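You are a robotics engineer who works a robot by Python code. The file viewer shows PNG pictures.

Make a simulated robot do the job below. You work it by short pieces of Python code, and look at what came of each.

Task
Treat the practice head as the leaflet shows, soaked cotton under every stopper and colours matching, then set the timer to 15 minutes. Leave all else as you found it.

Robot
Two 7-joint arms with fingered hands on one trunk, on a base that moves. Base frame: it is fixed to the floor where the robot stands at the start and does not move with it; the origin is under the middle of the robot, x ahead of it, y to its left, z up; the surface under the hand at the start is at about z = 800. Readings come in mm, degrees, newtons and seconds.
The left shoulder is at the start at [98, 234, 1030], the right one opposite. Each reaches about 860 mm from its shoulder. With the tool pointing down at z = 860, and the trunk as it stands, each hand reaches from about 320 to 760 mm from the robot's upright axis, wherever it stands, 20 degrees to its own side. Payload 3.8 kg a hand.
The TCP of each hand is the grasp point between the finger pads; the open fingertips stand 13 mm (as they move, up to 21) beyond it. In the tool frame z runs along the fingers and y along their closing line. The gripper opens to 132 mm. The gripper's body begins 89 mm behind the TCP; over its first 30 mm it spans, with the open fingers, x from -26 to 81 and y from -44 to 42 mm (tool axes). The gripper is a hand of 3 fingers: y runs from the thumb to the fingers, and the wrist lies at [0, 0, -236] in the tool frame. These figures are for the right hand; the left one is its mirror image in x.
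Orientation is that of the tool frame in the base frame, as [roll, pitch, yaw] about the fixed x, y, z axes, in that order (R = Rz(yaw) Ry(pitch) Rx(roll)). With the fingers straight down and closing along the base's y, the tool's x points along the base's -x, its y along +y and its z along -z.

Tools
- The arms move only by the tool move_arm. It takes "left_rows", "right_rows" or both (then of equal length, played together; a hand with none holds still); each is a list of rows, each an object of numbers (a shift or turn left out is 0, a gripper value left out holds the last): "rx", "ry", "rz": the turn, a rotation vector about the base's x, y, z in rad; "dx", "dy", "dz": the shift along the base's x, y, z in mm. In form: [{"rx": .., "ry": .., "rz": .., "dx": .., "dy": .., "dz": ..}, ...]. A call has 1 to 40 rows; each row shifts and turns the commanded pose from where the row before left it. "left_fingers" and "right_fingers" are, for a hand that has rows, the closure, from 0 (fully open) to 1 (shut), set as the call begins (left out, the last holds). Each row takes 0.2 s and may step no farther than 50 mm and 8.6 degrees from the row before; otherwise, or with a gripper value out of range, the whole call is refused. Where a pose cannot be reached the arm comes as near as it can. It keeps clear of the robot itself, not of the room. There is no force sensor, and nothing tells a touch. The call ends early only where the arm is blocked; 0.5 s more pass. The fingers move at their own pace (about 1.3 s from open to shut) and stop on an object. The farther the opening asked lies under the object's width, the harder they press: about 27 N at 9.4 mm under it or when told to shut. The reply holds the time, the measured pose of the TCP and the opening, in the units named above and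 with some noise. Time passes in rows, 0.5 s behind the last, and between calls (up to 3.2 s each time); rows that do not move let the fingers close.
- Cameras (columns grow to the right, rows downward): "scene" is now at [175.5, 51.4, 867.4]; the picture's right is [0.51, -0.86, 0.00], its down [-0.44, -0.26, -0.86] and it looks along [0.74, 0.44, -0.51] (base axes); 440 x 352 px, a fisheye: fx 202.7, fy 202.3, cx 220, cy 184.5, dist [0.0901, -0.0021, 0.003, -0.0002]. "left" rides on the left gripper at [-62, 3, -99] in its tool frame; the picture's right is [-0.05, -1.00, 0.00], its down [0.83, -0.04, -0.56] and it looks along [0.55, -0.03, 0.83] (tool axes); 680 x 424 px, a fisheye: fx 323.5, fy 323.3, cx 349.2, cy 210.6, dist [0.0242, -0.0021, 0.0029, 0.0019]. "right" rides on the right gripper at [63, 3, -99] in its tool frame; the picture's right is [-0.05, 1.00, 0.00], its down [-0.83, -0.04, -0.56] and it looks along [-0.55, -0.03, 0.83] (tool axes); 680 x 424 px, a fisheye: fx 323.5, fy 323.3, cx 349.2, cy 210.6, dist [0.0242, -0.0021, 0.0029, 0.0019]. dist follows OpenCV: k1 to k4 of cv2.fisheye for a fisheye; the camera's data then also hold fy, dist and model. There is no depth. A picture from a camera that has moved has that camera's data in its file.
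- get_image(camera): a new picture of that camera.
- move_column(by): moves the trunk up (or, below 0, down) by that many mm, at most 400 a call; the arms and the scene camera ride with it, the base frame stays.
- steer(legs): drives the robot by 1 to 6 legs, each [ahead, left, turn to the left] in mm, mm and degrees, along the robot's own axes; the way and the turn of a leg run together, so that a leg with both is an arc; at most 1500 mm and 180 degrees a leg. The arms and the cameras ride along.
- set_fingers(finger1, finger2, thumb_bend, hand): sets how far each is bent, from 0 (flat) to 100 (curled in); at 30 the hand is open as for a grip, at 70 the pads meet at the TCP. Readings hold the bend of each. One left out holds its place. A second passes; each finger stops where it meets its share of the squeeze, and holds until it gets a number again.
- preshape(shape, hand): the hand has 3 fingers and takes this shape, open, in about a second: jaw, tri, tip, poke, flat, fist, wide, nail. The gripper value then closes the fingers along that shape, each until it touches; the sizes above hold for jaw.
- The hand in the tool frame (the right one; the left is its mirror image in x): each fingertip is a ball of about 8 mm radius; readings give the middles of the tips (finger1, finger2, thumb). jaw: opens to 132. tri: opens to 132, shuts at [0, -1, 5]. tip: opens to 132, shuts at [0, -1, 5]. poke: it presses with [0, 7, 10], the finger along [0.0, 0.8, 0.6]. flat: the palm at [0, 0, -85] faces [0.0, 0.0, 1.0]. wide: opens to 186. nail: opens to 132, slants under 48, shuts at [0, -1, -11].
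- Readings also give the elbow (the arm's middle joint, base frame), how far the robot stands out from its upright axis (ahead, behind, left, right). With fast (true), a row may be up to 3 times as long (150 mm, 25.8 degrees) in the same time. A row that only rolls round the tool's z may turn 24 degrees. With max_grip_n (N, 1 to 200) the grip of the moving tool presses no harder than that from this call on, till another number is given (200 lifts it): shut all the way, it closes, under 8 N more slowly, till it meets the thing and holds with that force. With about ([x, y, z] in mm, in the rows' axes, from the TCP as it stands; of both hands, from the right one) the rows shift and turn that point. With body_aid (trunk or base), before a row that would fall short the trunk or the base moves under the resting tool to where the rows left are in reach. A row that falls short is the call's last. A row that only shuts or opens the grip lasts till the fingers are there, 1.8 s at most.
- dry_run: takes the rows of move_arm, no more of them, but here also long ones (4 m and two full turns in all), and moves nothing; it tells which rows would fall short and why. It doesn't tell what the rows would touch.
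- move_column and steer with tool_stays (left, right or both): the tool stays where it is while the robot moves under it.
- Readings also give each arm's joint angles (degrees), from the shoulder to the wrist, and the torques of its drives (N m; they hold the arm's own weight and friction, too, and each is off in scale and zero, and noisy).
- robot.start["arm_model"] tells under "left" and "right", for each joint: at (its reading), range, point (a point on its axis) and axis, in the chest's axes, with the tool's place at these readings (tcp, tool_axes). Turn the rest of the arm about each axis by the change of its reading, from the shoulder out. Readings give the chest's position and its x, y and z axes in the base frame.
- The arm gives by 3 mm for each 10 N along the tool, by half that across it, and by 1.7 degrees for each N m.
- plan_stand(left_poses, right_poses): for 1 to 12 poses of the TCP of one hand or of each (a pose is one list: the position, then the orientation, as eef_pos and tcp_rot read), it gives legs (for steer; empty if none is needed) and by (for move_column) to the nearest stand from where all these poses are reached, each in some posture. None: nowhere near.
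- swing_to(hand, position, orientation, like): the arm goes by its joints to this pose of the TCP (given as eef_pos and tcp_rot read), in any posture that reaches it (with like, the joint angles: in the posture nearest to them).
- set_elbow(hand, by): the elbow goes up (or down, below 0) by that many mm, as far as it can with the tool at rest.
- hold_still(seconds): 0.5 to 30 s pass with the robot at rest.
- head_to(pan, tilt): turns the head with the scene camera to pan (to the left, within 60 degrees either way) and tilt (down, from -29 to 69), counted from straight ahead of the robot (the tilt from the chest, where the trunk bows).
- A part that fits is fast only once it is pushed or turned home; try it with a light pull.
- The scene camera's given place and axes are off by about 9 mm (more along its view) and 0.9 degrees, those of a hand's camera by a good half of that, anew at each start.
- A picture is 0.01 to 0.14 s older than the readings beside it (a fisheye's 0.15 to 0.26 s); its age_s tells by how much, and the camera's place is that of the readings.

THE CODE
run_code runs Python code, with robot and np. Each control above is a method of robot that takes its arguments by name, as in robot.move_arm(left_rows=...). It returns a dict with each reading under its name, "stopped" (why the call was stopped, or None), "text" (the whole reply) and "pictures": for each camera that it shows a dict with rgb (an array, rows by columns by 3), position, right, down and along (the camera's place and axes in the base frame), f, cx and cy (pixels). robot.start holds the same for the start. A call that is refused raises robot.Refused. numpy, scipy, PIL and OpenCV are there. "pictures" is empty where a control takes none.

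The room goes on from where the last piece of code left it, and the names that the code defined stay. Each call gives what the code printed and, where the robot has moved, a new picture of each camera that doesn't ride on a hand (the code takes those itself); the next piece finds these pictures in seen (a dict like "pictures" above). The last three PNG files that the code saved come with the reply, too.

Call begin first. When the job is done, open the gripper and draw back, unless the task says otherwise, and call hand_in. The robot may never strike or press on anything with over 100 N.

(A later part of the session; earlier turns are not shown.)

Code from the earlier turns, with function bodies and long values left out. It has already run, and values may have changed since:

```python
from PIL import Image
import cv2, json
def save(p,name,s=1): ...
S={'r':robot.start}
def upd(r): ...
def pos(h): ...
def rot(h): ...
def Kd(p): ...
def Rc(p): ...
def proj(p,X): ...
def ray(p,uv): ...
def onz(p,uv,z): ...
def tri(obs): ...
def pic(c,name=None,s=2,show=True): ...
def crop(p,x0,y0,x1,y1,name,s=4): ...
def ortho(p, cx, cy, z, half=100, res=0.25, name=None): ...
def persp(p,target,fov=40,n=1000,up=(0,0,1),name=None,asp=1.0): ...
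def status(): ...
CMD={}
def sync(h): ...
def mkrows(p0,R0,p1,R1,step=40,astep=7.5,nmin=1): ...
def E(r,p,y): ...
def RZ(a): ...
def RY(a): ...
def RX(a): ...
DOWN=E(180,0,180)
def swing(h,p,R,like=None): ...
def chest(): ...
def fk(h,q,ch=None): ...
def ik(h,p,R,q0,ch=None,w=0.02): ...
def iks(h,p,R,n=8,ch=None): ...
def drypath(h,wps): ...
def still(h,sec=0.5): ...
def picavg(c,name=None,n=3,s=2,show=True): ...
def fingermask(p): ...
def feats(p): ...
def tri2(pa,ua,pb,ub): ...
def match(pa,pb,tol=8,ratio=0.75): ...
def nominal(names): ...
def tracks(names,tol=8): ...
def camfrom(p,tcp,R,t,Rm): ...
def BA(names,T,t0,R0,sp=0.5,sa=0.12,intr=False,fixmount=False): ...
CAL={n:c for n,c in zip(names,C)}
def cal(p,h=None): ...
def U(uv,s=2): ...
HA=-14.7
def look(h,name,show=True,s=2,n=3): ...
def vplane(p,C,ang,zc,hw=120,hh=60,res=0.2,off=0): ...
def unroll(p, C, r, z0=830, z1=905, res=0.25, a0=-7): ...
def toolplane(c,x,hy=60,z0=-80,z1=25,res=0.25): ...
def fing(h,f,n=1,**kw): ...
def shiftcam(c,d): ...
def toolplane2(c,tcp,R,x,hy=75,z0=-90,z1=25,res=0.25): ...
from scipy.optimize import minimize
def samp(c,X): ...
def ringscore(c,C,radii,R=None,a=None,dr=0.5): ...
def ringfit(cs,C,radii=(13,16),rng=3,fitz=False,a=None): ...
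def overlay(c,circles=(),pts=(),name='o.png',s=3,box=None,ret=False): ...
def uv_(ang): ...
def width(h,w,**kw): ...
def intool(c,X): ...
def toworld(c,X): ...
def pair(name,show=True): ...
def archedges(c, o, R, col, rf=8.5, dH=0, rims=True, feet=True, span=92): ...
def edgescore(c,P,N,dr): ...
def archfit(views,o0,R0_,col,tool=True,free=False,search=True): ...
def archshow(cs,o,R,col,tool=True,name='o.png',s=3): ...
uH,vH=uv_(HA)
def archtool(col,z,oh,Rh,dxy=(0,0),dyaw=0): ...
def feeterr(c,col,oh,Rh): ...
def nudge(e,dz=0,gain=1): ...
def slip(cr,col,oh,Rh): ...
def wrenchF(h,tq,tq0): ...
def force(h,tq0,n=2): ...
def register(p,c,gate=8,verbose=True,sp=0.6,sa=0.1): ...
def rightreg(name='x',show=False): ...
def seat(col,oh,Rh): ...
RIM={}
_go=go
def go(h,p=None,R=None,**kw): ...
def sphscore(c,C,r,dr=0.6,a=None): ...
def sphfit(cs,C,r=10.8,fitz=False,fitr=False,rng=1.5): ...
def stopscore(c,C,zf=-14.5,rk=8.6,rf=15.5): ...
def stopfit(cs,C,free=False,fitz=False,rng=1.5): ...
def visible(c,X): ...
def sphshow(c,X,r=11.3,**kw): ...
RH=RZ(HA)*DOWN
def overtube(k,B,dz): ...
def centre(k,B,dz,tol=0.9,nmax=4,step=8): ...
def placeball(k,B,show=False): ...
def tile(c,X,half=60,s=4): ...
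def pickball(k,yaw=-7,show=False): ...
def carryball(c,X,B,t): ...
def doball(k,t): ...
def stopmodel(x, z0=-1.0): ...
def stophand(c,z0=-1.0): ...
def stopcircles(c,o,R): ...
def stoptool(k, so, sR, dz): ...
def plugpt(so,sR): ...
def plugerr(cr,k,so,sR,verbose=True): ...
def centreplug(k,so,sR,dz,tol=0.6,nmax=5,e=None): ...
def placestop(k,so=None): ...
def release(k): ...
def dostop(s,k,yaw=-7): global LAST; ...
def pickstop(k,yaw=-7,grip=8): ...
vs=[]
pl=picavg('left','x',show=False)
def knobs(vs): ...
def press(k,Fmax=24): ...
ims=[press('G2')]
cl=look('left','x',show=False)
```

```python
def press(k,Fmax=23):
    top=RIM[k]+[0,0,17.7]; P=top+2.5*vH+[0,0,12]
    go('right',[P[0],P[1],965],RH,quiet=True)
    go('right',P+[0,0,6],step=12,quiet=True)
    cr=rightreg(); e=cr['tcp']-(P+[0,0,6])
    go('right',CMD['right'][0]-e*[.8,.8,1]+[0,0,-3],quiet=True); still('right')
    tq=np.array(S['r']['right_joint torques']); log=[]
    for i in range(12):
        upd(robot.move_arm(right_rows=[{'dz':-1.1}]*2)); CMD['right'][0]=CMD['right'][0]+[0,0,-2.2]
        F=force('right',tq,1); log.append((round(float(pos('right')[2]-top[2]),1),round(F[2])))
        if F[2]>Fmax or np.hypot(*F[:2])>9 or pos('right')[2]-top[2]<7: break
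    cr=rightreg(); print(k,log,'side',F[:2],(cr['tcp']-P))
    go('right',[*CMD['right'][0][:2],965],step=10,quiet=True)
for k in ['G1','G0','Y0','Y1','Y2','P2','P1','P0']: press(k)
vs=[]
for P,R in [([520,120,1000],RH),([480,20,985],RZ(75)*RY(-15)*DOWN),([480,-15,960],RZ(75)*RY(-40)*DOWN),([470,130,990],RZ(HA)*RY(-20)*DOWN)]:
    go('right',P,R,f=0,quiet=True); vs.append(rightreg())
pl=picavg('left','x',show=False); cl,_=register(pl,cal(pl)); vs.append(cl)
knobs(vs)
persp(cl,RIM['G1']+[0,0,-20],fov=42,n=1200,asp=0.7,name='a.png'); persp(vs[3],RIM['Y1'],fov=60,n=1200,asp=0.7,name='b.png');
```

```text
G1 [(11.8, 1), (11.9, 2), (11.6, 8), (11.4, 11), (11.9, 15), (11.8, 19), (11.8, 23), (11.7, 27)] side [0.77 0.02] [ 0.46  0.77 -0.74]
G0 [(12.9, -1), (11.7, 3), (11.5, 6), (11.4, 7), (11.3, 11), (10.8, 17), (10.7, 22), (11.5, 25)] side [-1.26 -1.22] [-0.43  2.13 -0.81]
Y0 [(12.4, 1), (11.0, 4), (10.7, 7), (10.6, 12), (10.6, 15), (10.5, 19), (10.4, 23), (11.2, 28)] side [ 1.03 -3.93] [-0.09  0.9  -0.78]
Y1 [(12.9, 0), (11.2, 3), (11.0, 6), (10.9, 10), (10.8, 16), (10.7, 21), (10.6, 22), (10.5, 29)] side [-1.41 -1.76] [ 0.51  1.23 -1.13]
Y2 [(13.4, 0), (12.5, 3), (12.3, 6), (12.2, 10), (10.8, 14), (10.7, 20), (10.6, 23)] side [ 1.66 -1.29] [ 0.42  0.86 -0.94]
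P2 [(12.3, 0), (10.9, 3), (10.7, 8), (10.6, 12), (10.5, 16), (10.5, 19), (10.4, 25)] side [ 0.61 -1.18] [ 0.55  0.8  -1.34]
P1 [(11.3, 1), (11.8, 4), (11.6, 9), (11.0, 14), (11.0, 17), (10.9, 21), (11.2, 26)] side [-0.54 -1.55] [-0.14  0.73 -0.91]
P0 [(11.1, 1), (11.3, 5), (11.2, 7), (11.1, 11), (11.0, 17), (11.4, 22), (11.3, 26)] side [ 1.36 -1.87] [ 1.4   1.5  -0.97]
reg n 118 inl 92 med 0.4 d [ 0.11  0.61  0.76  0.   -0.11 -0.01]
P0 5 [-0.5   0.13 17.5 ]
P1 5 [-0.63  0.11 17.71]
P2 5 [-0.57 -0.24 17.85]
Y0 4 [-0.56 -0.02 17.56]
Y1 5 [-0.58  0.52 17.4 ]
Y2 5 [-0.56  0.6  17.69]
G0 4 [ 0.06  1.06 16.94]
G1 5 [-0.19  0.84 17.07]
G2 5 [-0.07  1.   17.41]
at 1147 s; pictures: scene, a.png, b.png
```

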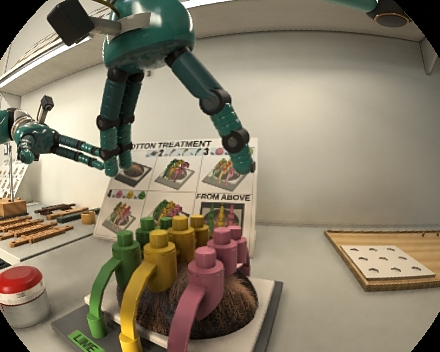

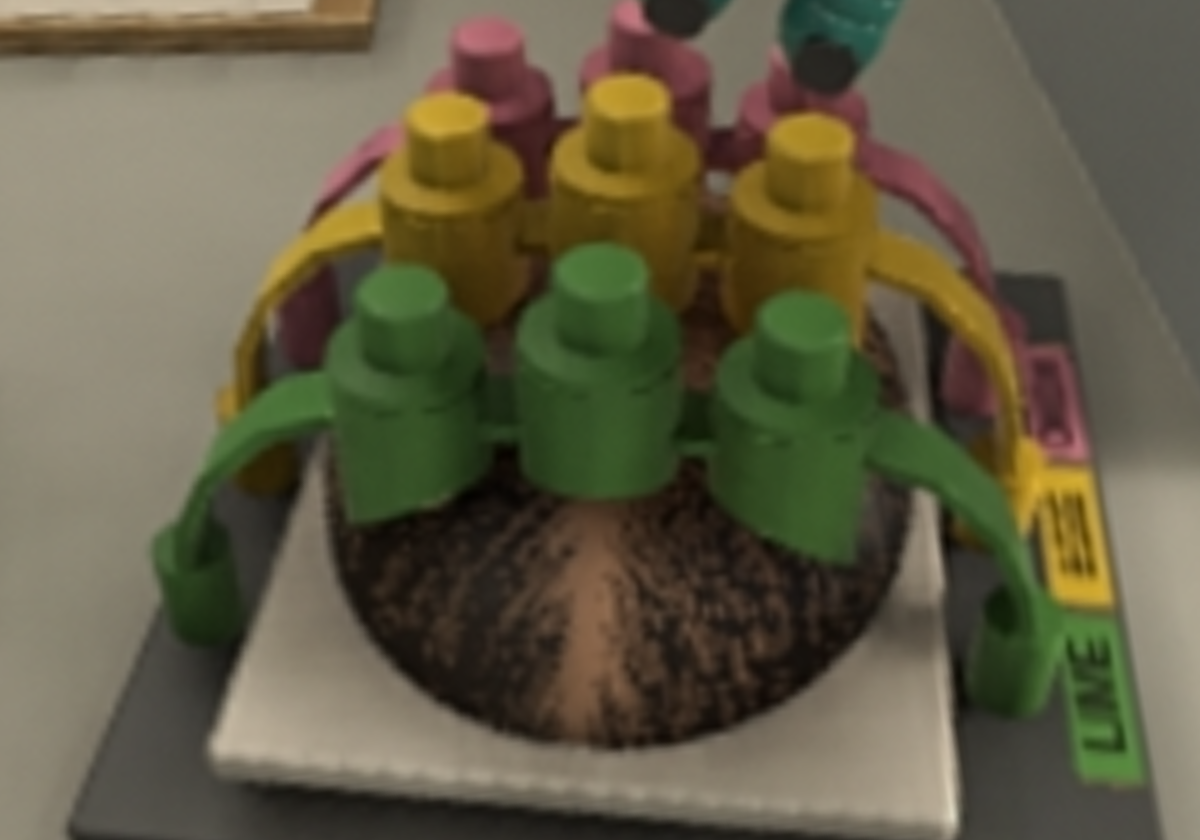

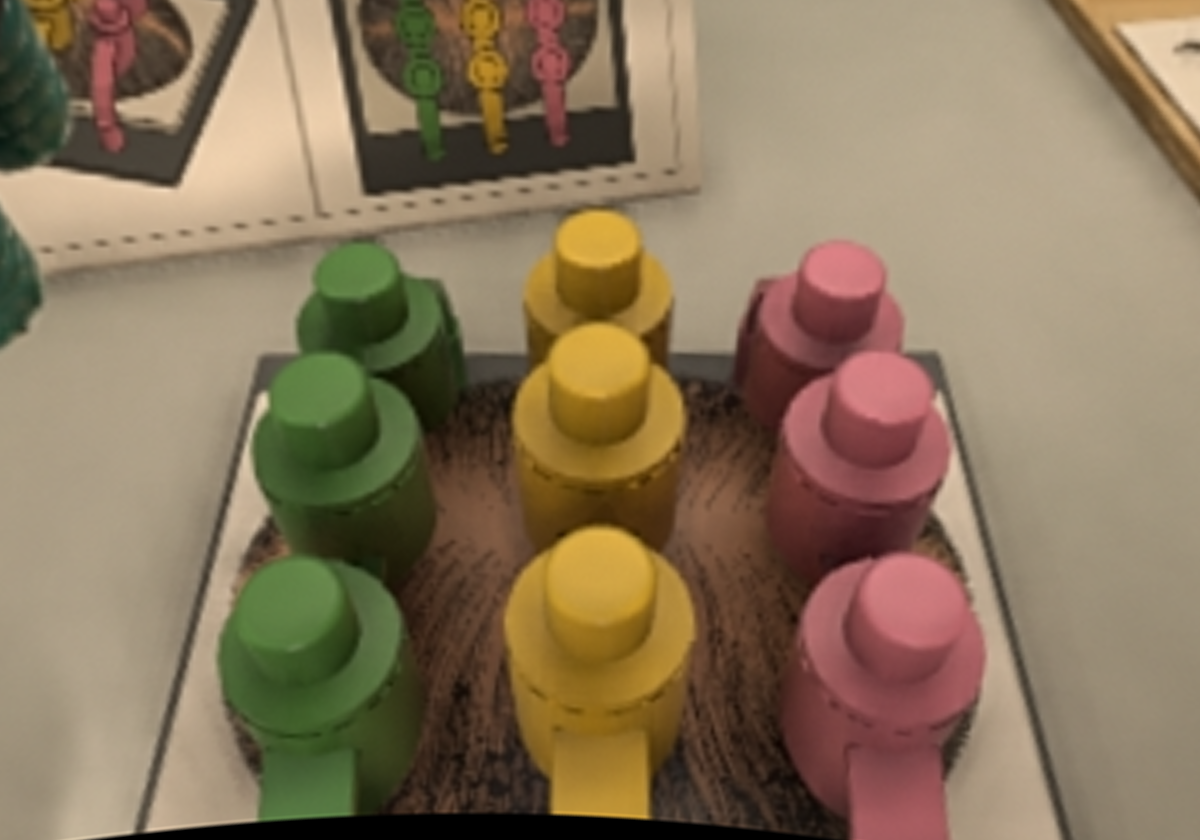

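```python
TM,e=tri([(CAL['c2'],U((1143,97))),(CAL['c4'],U((907,638))),(CAL['c5'],U((932,569))),(CAL['y5L'],U((967,572))),(CAL['g5L'],U((990,548)))]); print(TM,e)
go('right',[470,60,1000],RH,quiet=True)
upd(robot.head_to(pan=50,tilt=0))
p=picavg('scene','s6',n=5,show=False); print(p['position'])
a=persp(p,TM-[0,0,35],fov=28,n=700)
b=persp(robot.start['pictures']['scene'],TM-[0,0,35],fov=22,n=700)
Image.fromarray(np.concatenate([a,b],1)).save('a.png')
Image.fromarray(np.concatenate([persp(CAL[n],TM-[0,0,35],fov=22,n=600) for n in ('c5','y5L')],1)).save('b.png')
status()
```

```text
[412.15 318.98 859.33] [array([-3. ,  0.2]), array([-1.3,  0.7]), array([-0.6,  0.8]), array([0.7, 0.2]), array([2.1, 0.5])]
[222.3 109.5 988.1]
left [531.3, 335.4, 1000.8] [-179.4, 68.2, 85.9] w 131.8 jaw q [65.7, 66.4, -12.3, 74.7, -44.2, 100.5, -162.2]
right [469.8, 60.7, 998.7] [179.8, -0.1, 165.5] w 131.4 jaw q [124.4, 45.4, -65.7, 107.5, 107.7, -98.5, 24.9]
clock 1149.7 stopped None base [63.9, 14.7, 8.0] trunk [-385.0, 97.0]
at 1150 s; pictures: scene, a.png, b.png
```

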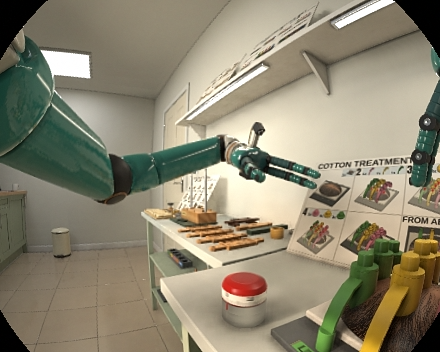

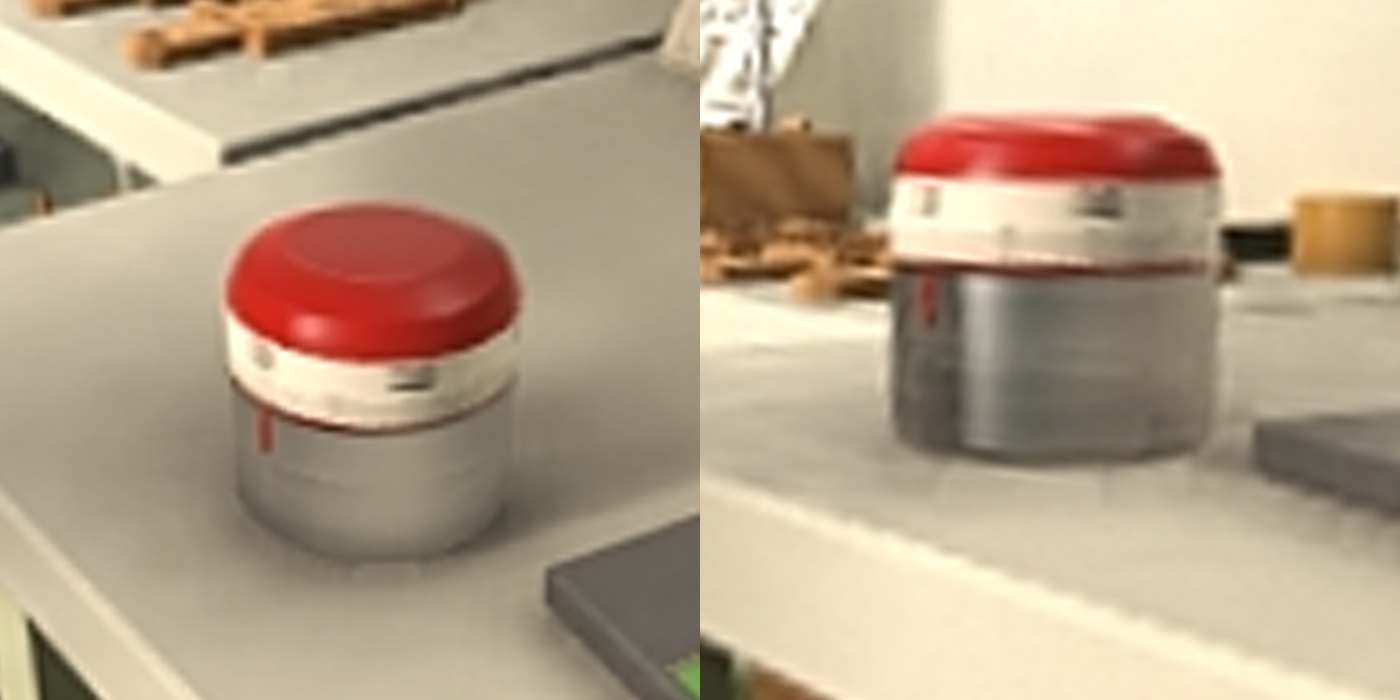

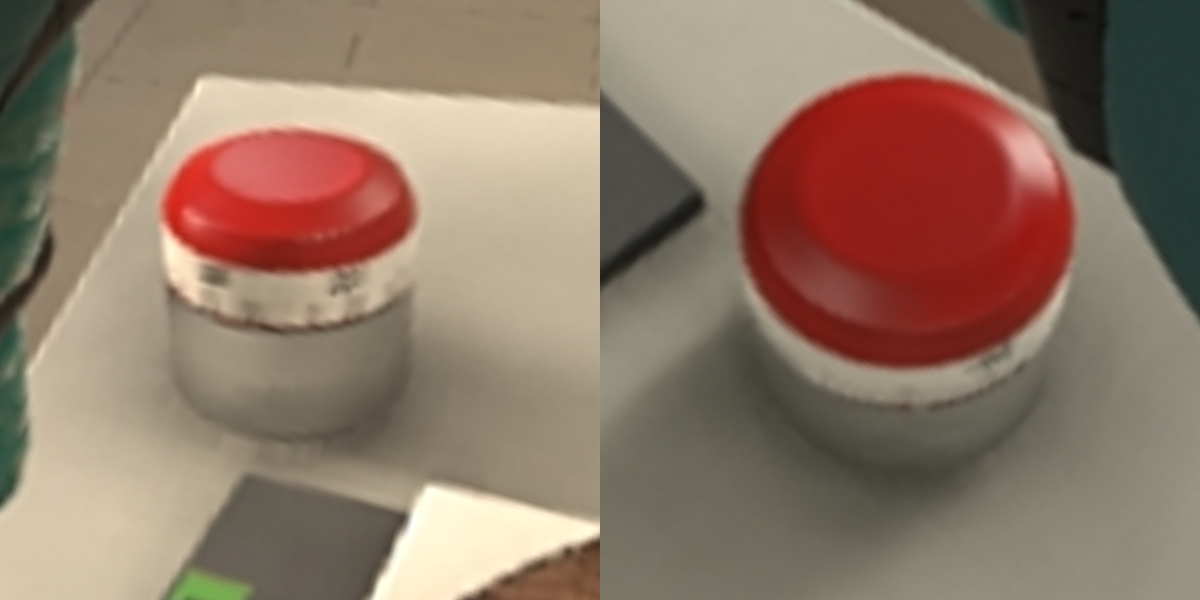

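```python
go('right',[500,-20,1010],RH,quiet=True)
WL=[([530,330,1020],RZ(-60)*RY(-45)*DOWN),([520,340,1000],RZ(0)*RY(-15)*DOWN)]
drypath('left',WL)
for w in WL: go('left',*w)
r=upd(robot.steer(legs=[[-90,190,-8]])); status(); print(r['stands out'],r['right_elbow'],r['left_elbow'],r['chest position'])
still('right'); sync('left');sync('right')
upd(robot.head_to(pan=20,tilt=0))
TC=np.array([412,319,0.])
def viewpose(d,ang=200,z=875,pitch=-42):
    u_,_=uv_(ang); return TC+d*u_+[0,0,z],RZ(ang-180)*RY(pitch)*DOWN
drypath('left',[([430,480,1010],RZ(30)*RY(-5)*DOWN)])
P,R=viewpose(83); drypath('right',[(P+[0,0,100],R),(P,R),viewpose(20,190,868)]); o=iks('right',*viewpose(20,190,868))
```

```text
every row is in reach
left at [ 528.4  330.7 1020.5] err [-1.6  0.7  0.5] ang [0.21 0.04 0.07] w 131.8 t 1152.3
left at [ 518.8  339.6 1001.6] err [-1.2 -0.4  1.6] ang [-0. -0.  0.] w 131.8 t 1154.5
left [458.3, 456.2, 1000.9] [179.9, 15.0, 171.8] w 131.8 jaw q [92.7, 80.5, -35.5, 115.8, -87.3, 102.3, -40.6]
right [386.3, 103.3, 1010.1] [179.9, -0.2, 157.5] w 131.4 jaw q [122.8, 59.5, -63.9, 111.7, 110.5, -100.7, 15.8]
clock 1157.1 stopped None base [-39.4, 195.7, 0.1] trunk [-380.0, 101.0]
[548.0, 280.0, 568.0, 442.0] [326.0, -184.3, 1181.0] [239.3, 691.8, 1113.8] [3.4, 195.0, 1079.6]
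every row is in reach
every row is in reach
[ 141.   18. -103.  116. -119.   76. -142.] 28 [ 335.18   60.28 1210.4 ]
[  57.  -17.  -41.  114.  -28. -115.  -57.] 0 [164.98 109.08 814.92]
[  57.  -17.  -41.  114.  -28. -115.  -57.] 0 [164.98 109.08 814.92]
[  57.  -17.  -41.  114.  -28. -115.  -57.] 0 [164.98 109.08 814.92]
at 1159 s; pictures: scene
```

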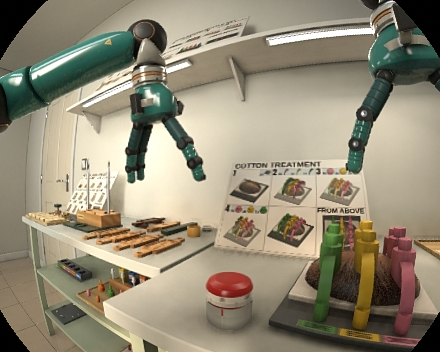

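```python
go('left',[430,480,1010],RZ(30)*RY(-5)*DOWN)
P,R=viewpose(83)
go('right',P+[0,0,120],R,step=30); print(S['r']['right_elbow'],S['r']['right_joint angles'])
c0=look('right','m0',show=False)
go('right',P,R,step=20); print(S['r']['right_elbow'],S['r']['right_joint angles'])
c1=look('right','m1',show=True)
go('right',*viewpose(25,190,872),step=15); print(S['r']['right_elbow'],S['r']['right_joint angles'])
c2=look('right','m2',show=False,n=6)
persp(c2,TC+[0,0,835],fov=45,n=1100,name='a.png');
```

```text
left at [ 432.3  479.  1008.6] err [ 2.3 -1.  -1.4] ang [-0.  -0.  -0.3] w 131.8 t 1160.6
right at [336.5 292.2 994. ] err [ 2.49  1.59 -1.  ] ang [ 0.17 -0.04  0.03] w 131.4 t 1162.7
[352.6, -8.1, 1200.4] [128.3, 28.1, -73.0, 130.2, 64.6, -97.4, 19.7]
right at [335.7 290.2 873.6] err [ 1.69 -0.41 -1.4 ] ang [ 0.07  0.03 -0.03] w 131.4 t 1164.8
[367.7, 6.2, 1121.7] [119.7, 22.6, -88.1, 130.9, 46.8, -95.5, 26.8]
right at [389.  314.3 872.2] err [ 1.62 -0.36  0.2 ] ang [-0.16  0.07 -0.03] w 131.4 t 1166.4
[361.6, 26.4, 1110.0] [119.3, 19.1, -86.7, 116.1, 49.6, -95.1, 25.0]
at 1167 s; pictures: scene, m1.png, a.png
```

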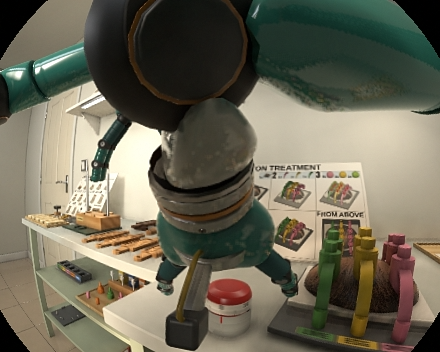

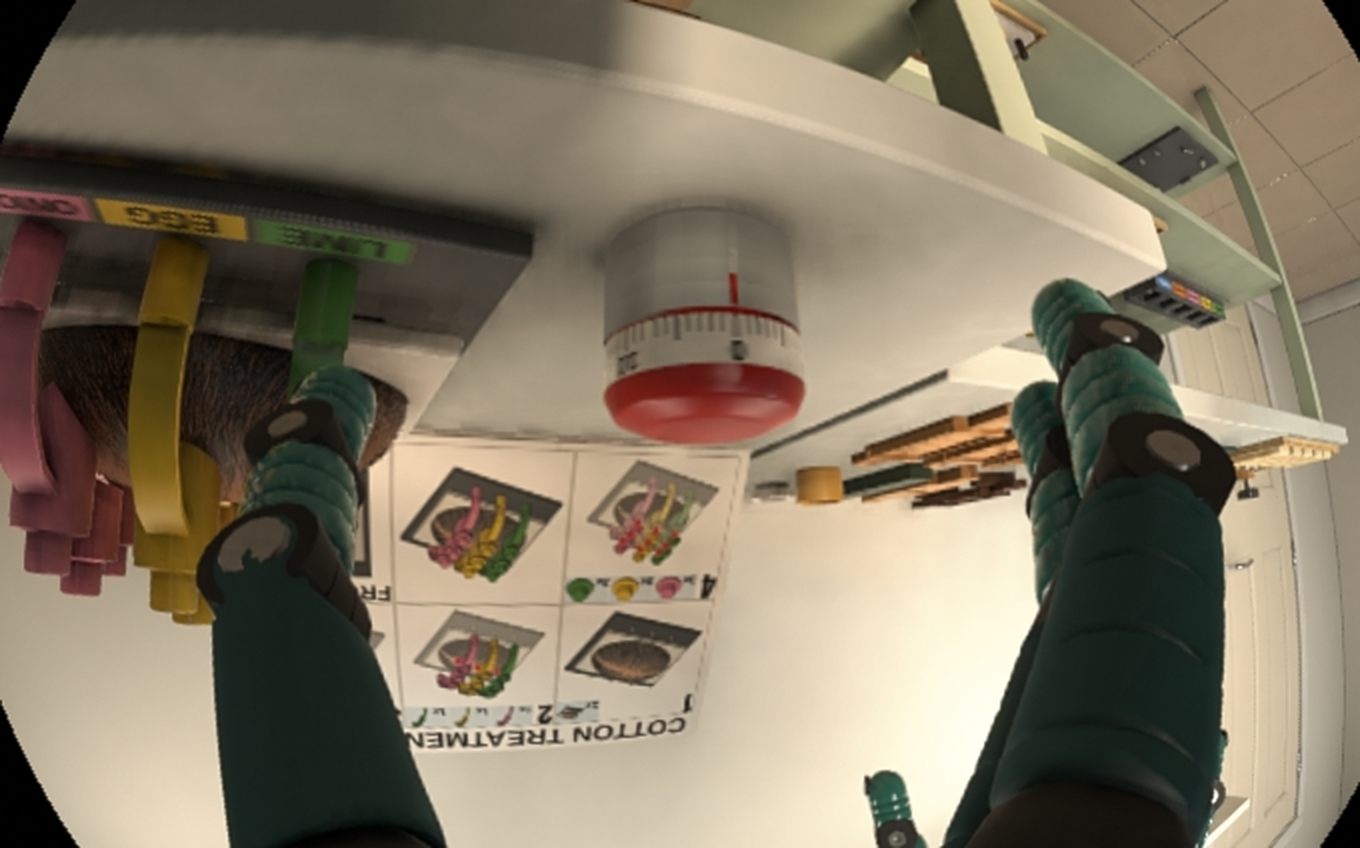

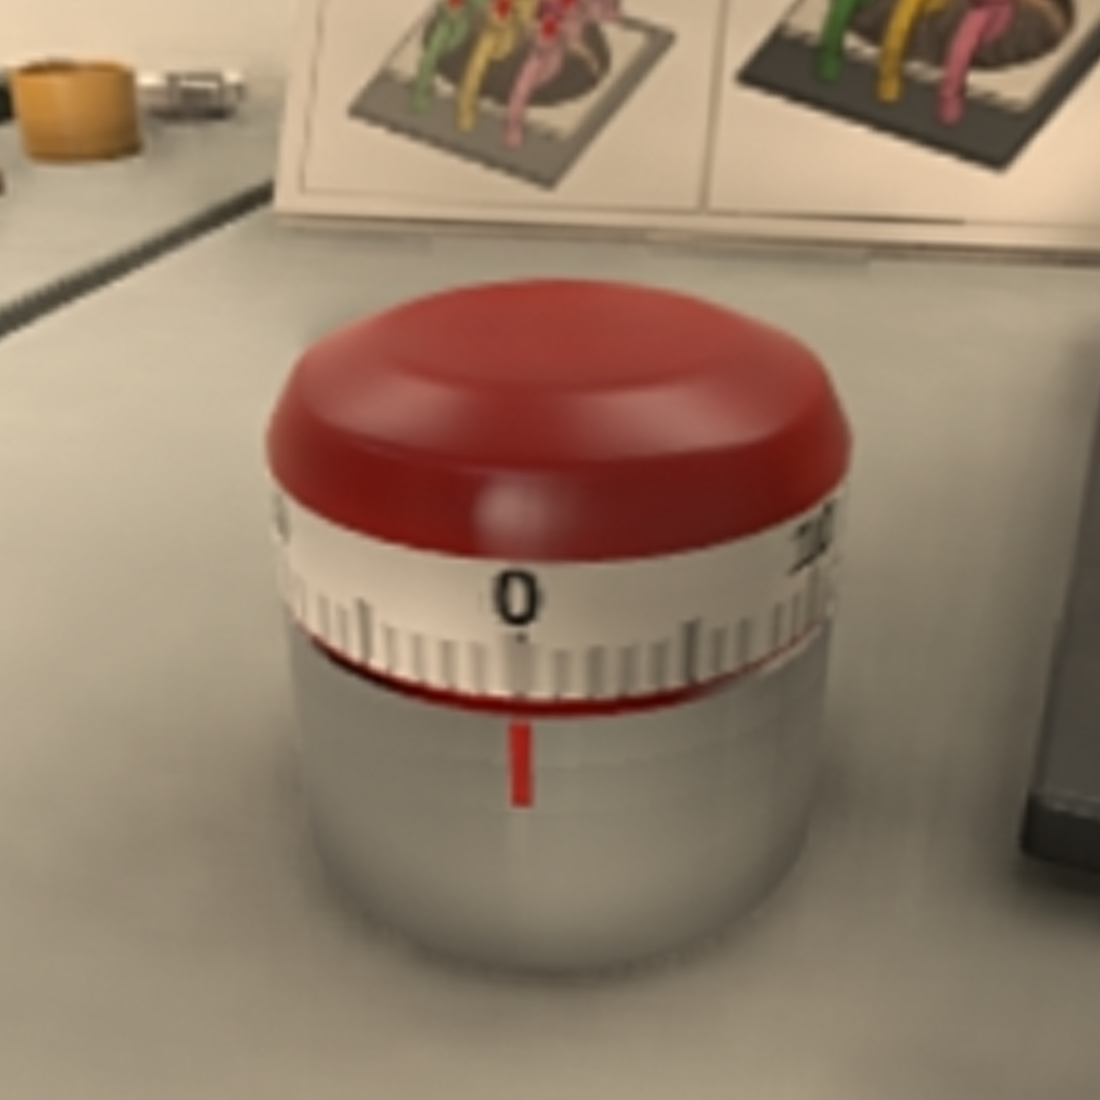

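```python
def bandscore(c,x):
    C=np.array([x[0],x[1],0]); d=c['position']-C; a0=np.arctan2(d[1],d[0]); a=a0+np.linspace(-1.1,1.1,40); u_=np.stack([np.cos(a),np.sin(a),0*a],1); s=0
    for z in x[3:5]:
        P=C+u_*x[2]+[0,0,z]; s+=edgescore(c,P,np.array([[0,0,1.]]),0.6)
    al=np.arccos(x[2]/np.hypot(*d[:2]))
    for sg in (-1,1):
        n=np.array([np.cos(a0+sg*al),np.sin(a0+sg*al),0]); P=C+n*x[2]+np.outer(np.linspace(x[4]+1,x[3]+1,15),[0,0,1]); s+=edgescore(c,P,n[None],0.6)
    return s
cs=[CAL[n] for n in ['m0','m1','m2','c5','y5L','c8']]
f=lambda x:-sum(bandscore(c,x) for c in cs)
best=min((f([x,y,r_,z,z-14]),x,y,r_,z) for x in (410,412,414) for y in (317,319,321) for r_ in (30,31,32) for z in np.arange(845,853,1.5)); x0=np.array([*best[1:],best[4]-14])
s=minimize(f,x0,method='Nelder-Mead',options=dict(initial_simplex=np.r_[[x0],x0+np.eye(5)],xatol=.03)); print(s.x); TX=s.x
TC=np.array([TX[0],TX[1],0]); TR=TX[2]
ims=[overlay(c,[(TC+[0,0,z],TR) for z in (TX[3],TX[4],800)]+[(TC+[0,0,861],18)],s=4,box=(260,70,440,250),ret=True) for c in (CAL['m1'],)]
def dial(c,a0=130,a1=250,z0=815,z1=856,res=0.08):
    ang=np.radians(np.arange(a0,a1,0.1)); z=np.arange(z1,z0,-res)
    X=np.stack(np.broadcast_arrays(TC[0]+TR*np.cos(ang)[None,:],TC[1]+TR*np.sin(ang)[None,:],z[:,None]),-1)
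    uv=proj(c,X.reshape(-1,3)).reshape(X.shape[0],X.shape[1],2).astype(np.float32)
    im=cv2.remap(c['rgb'],uv[...,0],uv[...,1],cv2.INTER_CUBIC)
    for a in range(a0,a1,10): cv2.putText(im,str(a),(int((a-a0)*10)-12,im.shape[0]-14),0,0.45,(0,255,255),1); im[-10:,int((a-a0)*10)]=(0,255,255)
    return im
Image.fromarray(ims[0]).save('b.png'); Image.fromarray(np.concatenate([dial(CAL['m2']),dial(CAL['m1'])],0)).save('a.png')
```

```text
[409.56 318.35  30.4  850.47 836.23]
at 1167 s; pictures: b.png, a.png
```

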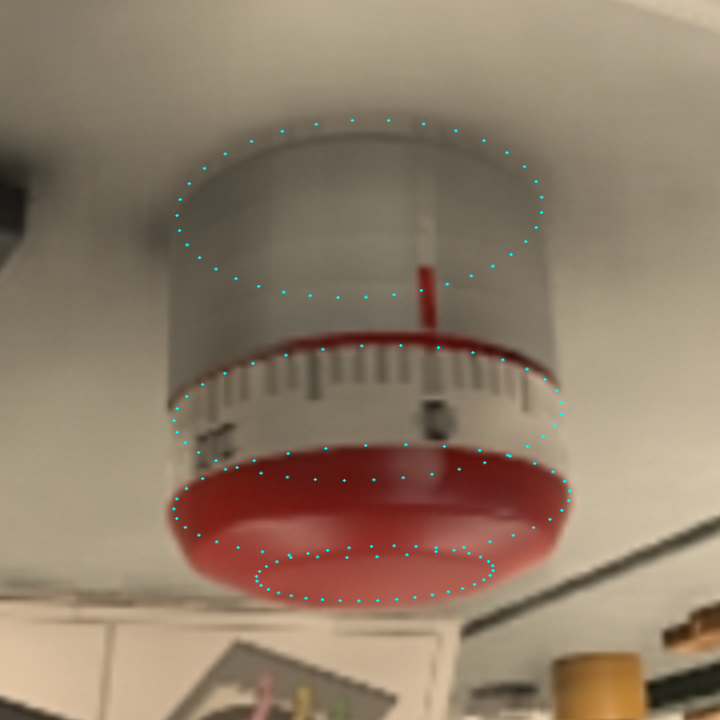

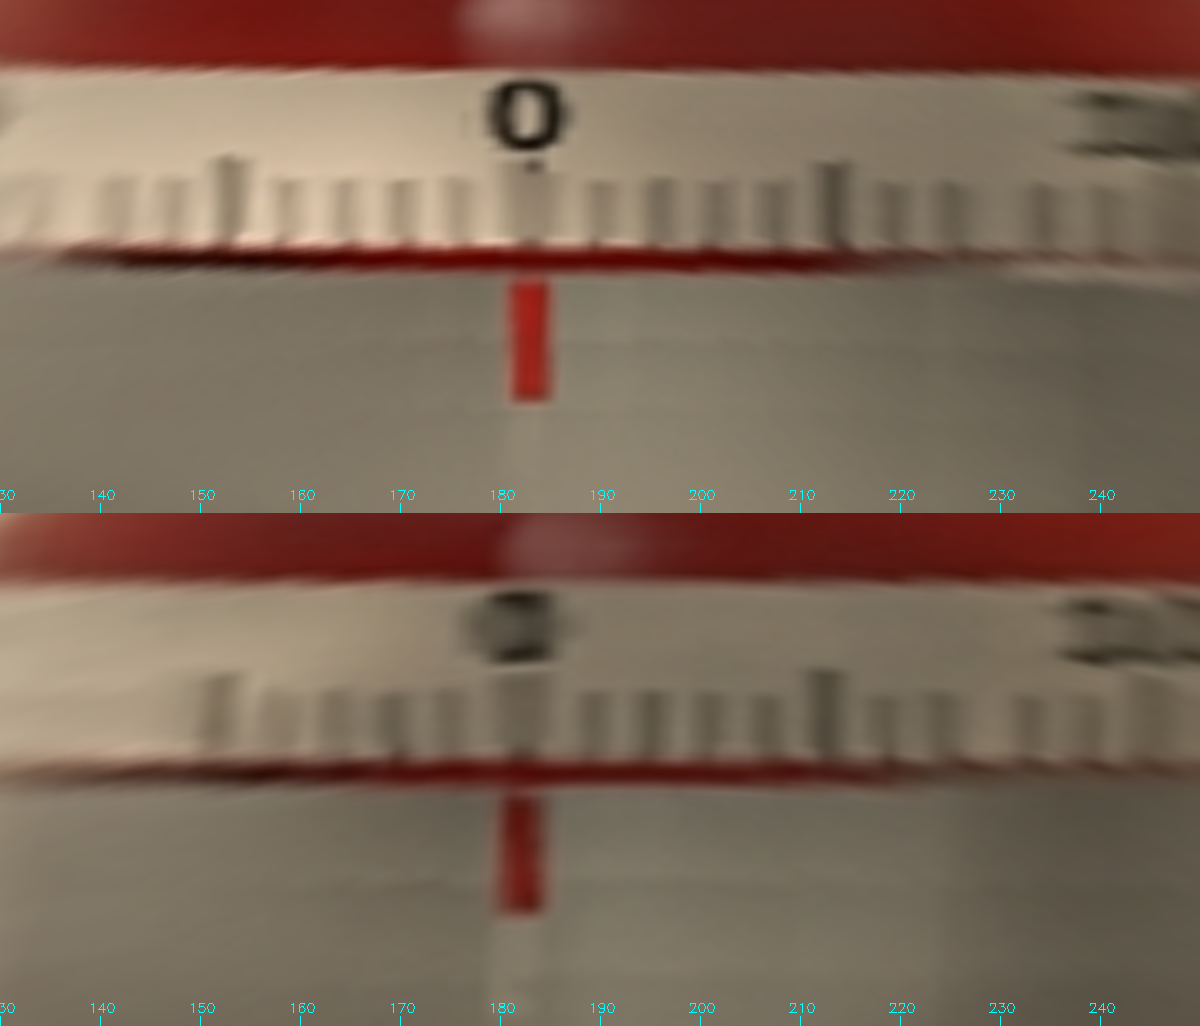

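```python
TC=np.array([410.0,318.3,0]); TR=30.8
go('right',*viewpose(100,197,875),step=20)
def dialpose(yaw,z): R=RZ(yaw)*DOWN; return TC+[0,0,z]-R.apply([0,1.0,0]),R
drypath('left',[dialpose(88,960),dialpose(88,850),dialpose(-4,850),dialpose(-4,960)])
go('left',*dialpose(88,950),step=25,f=1-84/132); print(S['r']['left_elbow'],S['r']['left_joint angles'])
c=look('left','x',show=False); print(ringfit(c,TC+[0,0,850.5],radii=(31,),rng=3)-TC, c['tcp']-CMD['left'][0])
go('left',*dialpose(88,880),step=20)
c=look('left','x',show=True); X=ringfit(c,TC+[0,0,850.5],radii=(31,),rng=3); print(X-TC, c['tcp']-CMD['left'][0],intool(c,X))
cr=look('right','xr',show=False); save(dict(rgb=cr['rgb'][::-1,::-1]),'r.png',2)
```

```text
right at [312.7 288.6 874.6] err [-1.67 -0.46 -0.4 ] ang [ 0.3  -0.22 -0.2 ] w 131.4 t 1168.1
every row is in reach
left at [409.9 317.  949.9] err [-1.1  -1.27 -0.1 ] ang [ 0.2  -0.11  0.3 ] w 82.7 t 1170.2
[323.5, 597.4, 1140.5] [111.1, 61.8, -63.4, 113.6, -78.8, 97.9, 76.4]
[  0.32   0.92 850.5 ] [-1.12 -0.75 -0.06]
left at [410.5 318.4 880.6] err [-0.5   0.13  0.6 ] ang [-0. -0.  0.] w 82.7 t 1171.8
[  1.43   0.69 850.5 ] [-0.09  0.7   0.16] [-0.02 -0.48 29.66]
at 1173 s; pictures: scene, x.png, r.png
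```

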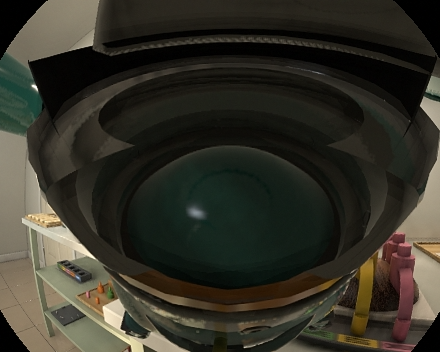

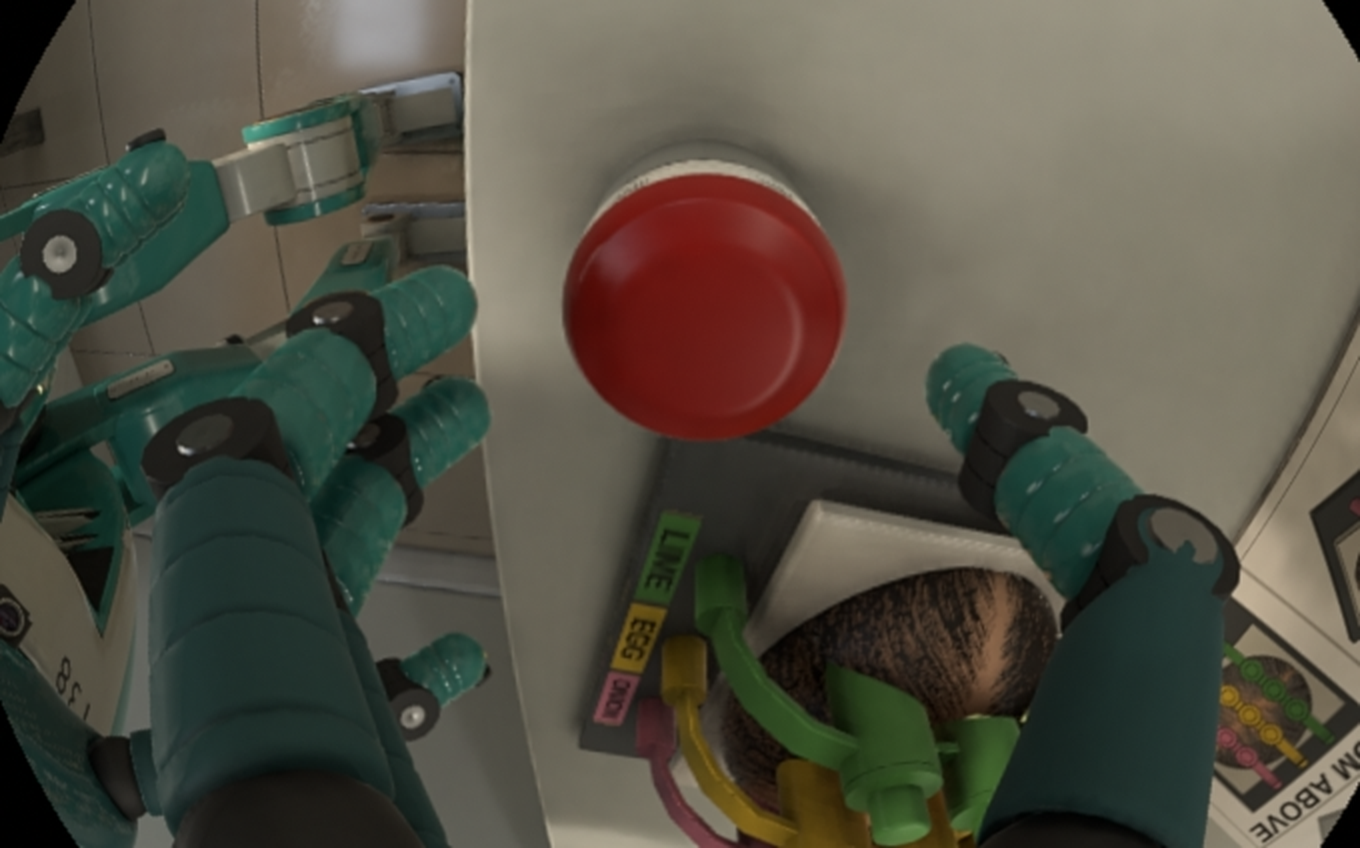

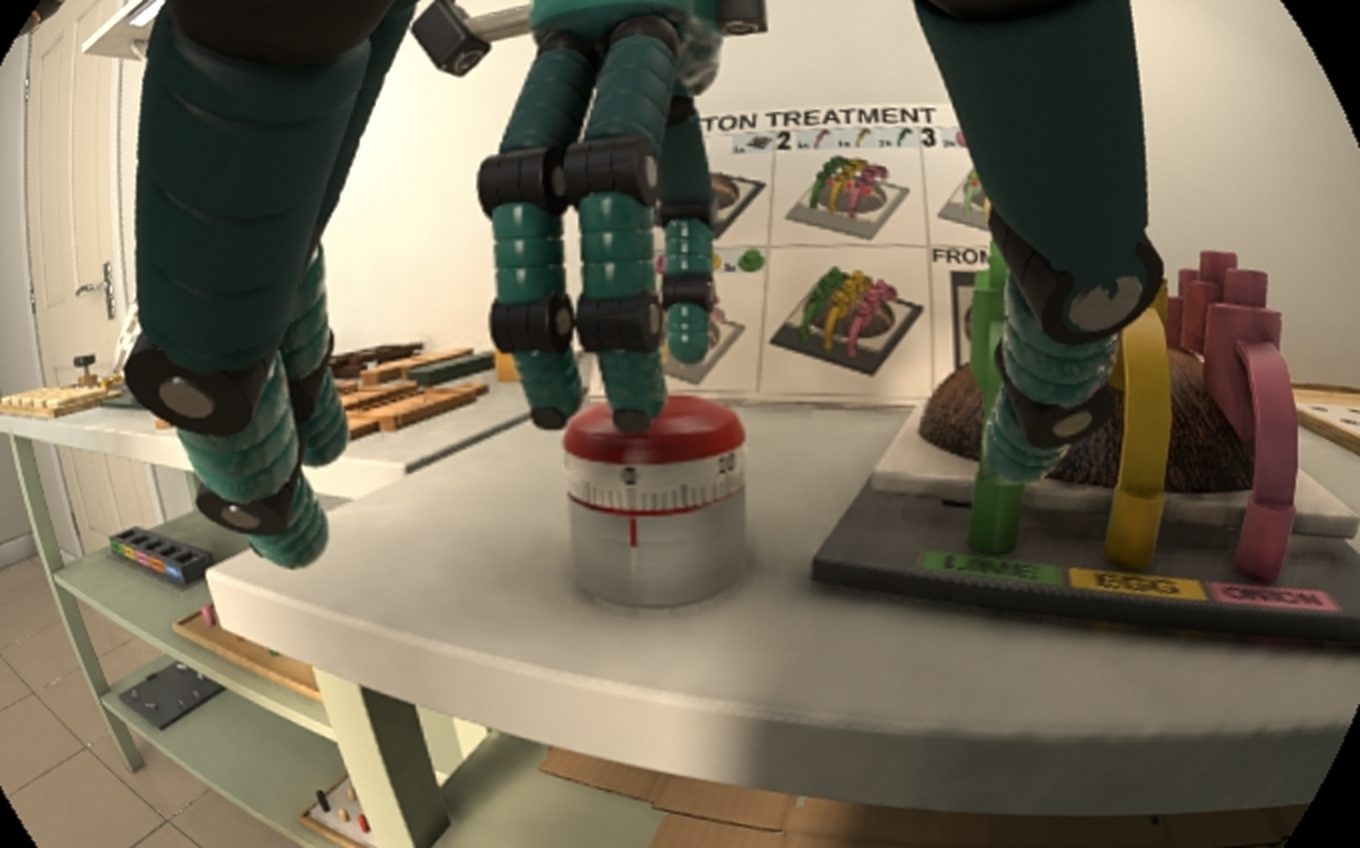

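```python
print(S['r']['right_joint torques'])
r=upd(robot.steer(legs=[[-70,0,0]],tool_stays='both')); status(); print(r['right_joint torques'],r['right_elbow'],r['left_elbow'])
still('left'); still('left')
sync('left'); sync('right')
c=look('left','x',show=False); X=ringfit(c,TC+[0,0,850.5],radii=(31,),rng=3); print(X-TC, c['tcp'],intool(c,X))
drypath('left',[dialpose(88,850),dialpose(-4,850),dialpose(-4,960)])
```

```text
[13.81, 3.04, 4.73, 0.55, -0.62, -0.42, 0.09]
left [408.3, 318.8, 880.4] [-179.9, 0.0, -92.0] w 82.7 jaw q [104.4, 55.8, -67.8, 99.1, -88.8, 92.7, 64.6]
right [312.5, 289.1, 873.9] [179.8, 42.2, -163.4] w 131.4 jaw q [118.7, 26.1, -88.3, 124.5, 46.5, -90.9, 21.9]
clock 1174.8 stopped None base [-104.4, 190.2, -0.1] trunk [-391.0, 91.0]
[14.43, 3.0, 4.82, 0.61, -0.78, -0.42, 0.1] [297.0, -13.8, 1122.7] [262.2, 578.7, 1102.3]
[  0.59   0.61 850.5 ] [409.46 319.06 881.1 ] [ 0.1  -1.09 30.6 ]
every row is in reach
at 1176 s; pictures: scene
```

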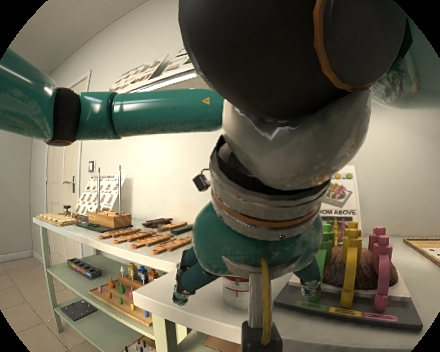

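```python
TC=np.array([410.5,318.8,0])
off=c['tcp']-CMD['left'][0]; print(off); CMD['left'][0]=CMD['left'][0]+0.7*off
go('left',*dialpose(88,849.7),step=10)
c=look('left','x',show=False); X=ringfit(c,TC+[0,0,850.5],radii=(31,),rng=3); print(X-TC, c['tcp'],intool(c,X))
fing('left',1,max_grip_n=5); fing('left',1,max_grip_n=14); still('left')
def readdial(name='a.png'):
    cr=look('right','xr',show=False,n=4); 
    Image.fromarray(np.concatenate([persp(cr,TC+[0,0,835],fov=36,n=1200,asp=0.75),dial(cr)],0)).save(name); return cr
print(S['r']['left_joint torques'])
for y in (78,68,58):
    go('left',*dialpose(y,849.2),astep=3.4); print(S['r']['left_joint torques'])
cr=readdial()
```

```text
[ 0.96  0.16 -0.5 ]
left at [411.9 317.5 848.7] err [ 0.4  -1.27 -1.  ] ang [ 0.1 -0.1  0.1] w 82.7 t 1177.3
[  0.56   0.49 850.5 ] [412.12 317.98 848.78] [-1.27  1.1  -1.72]
w 56.0 tips [[-12.4, 35.8, 5.3], [11.9, 34.2, 5.6], [0.0, -37.5, 3.8]] bend [53.0, 54.0, 52.0] 
w 54.7 tips [[-12.2, 35.5, 4.9], [11.9, 34.2, 5.6], [0.5, -37.1, 4.0]] bend [54.0, 54.0, 53.0] 
[16.8, 4.84, 7.21, 0.47, -0.14, 0.03, -0.04]
left at [411.4 317.6 848.4] err [-0.08 -0.99 -0.8 ] ang [-0.02 -0.1   0.2 ] w 54.6 t 1181.7
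[15.91, 5.36, 7.14, 0.43, -0.15, -0.08, -0.14]
left at [412.3 317.1 849.3] err [ 0.87 -1.33  0.1 ] ang [ 0.06 -0.13  0.1 ] w 54.6 t 1182.7
[16.48, 4.7, 7.36, 0.4, -0.13, -0.03, -0.14]
left at [411.2 316.6 848. ] err [-0.15 -1.67 -1.2 ] ang [-0.  -0.   0.2] w 54.6 t 1183.7
[15.99, 4.96, 6.99, -0.23, 0.06, 0.04, -0.14]
at 1184 s; pictures: scene, a.png
```

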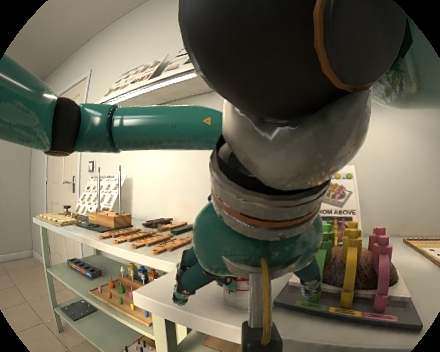

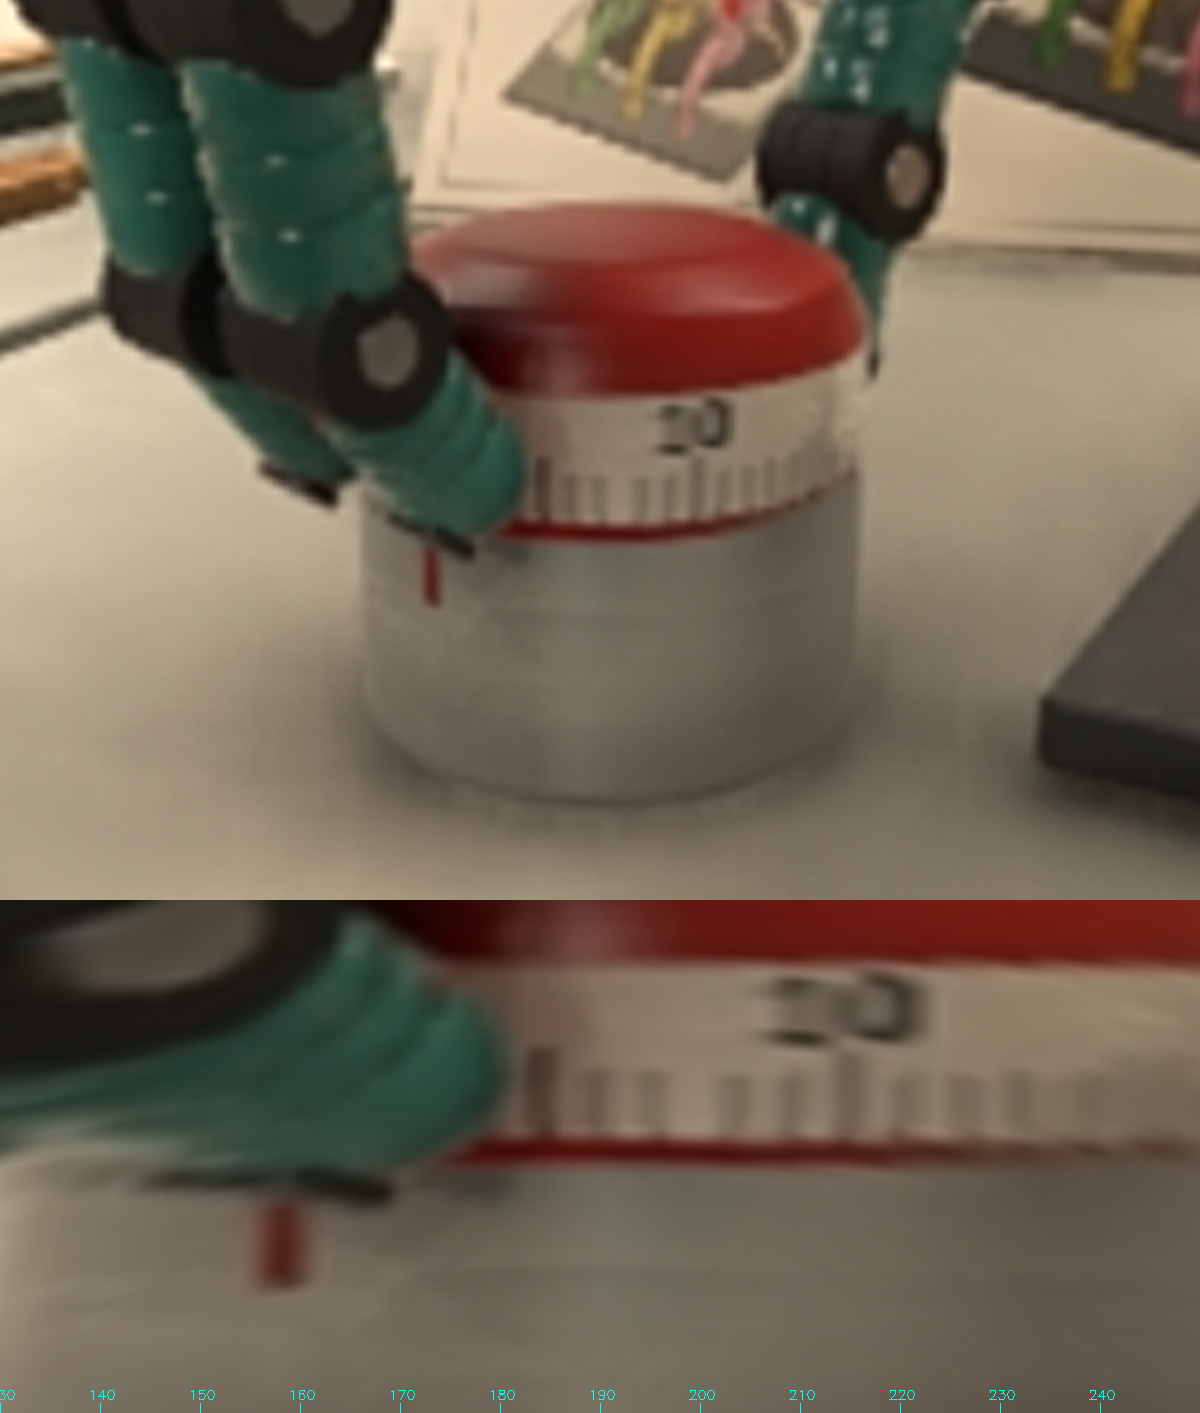

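```python
go('left',*dialpose(89,850.5),astep=3.4); print(S['r']['left_joint torques'])
width('left',76); still('left')
go('left',*dialpose(89,880),step=10)
def pointer(cr,TCc=None):
    ang=np.radians(np.arange(120,260,0.2)); C=TC if TCc is None else TCc
    X=np.stack([np.stack([C[0]+TR*np.cos(ang),C[1]+TR*np.sin(ang),0*ang+z],1) for z in (826,827,828,829)])
    v_=samp(cr,X).mean(0); red=np.clip(v_[:,0]/(v_[:,1]+5)-1.4,0,None)
    return np.degrees((red*ang).sum()/(red.sum()+1e-9)),red.max()
cr=readdial(); print(pointer(cr),pointer(CAL['m1']))
c=look('left','x',show=False); X=ringfit(c,TC+[0,0,850.5],radii=(31,),rng=3); print(X-TC)
```

```text
left at [412.7 317.8 848.1] err [ 1.2  -0.98 -2.4 ] ang [ 0.1 -0.1 -0.1] w 54.6 t 1186.5
[17.25, 4.67, 7.94, 0.04, -0.1, 0.07, -0.03]
w 75.0 tips [[-12.2, 45.1, 5.3], [12.6, 45.3, 4.6], [0.0, -47.3, 4.2]] bend [47.0, 47.0, 48.0] 
left at [411.6 318.6 878.8] err [ 0.1  -0.18 -1.2 ] ang [ 0.1 -0.1 -0.2] w 74.9 t 1189.2
(np.float64(183.153464668047), np.float64(0.5846453706975243)) (np.float64(182.4846701193955), np.float64(1.292094969198497))
[  2.97   0.52 850.5 ]
at 1190 s; pictures: scene, a.png
```

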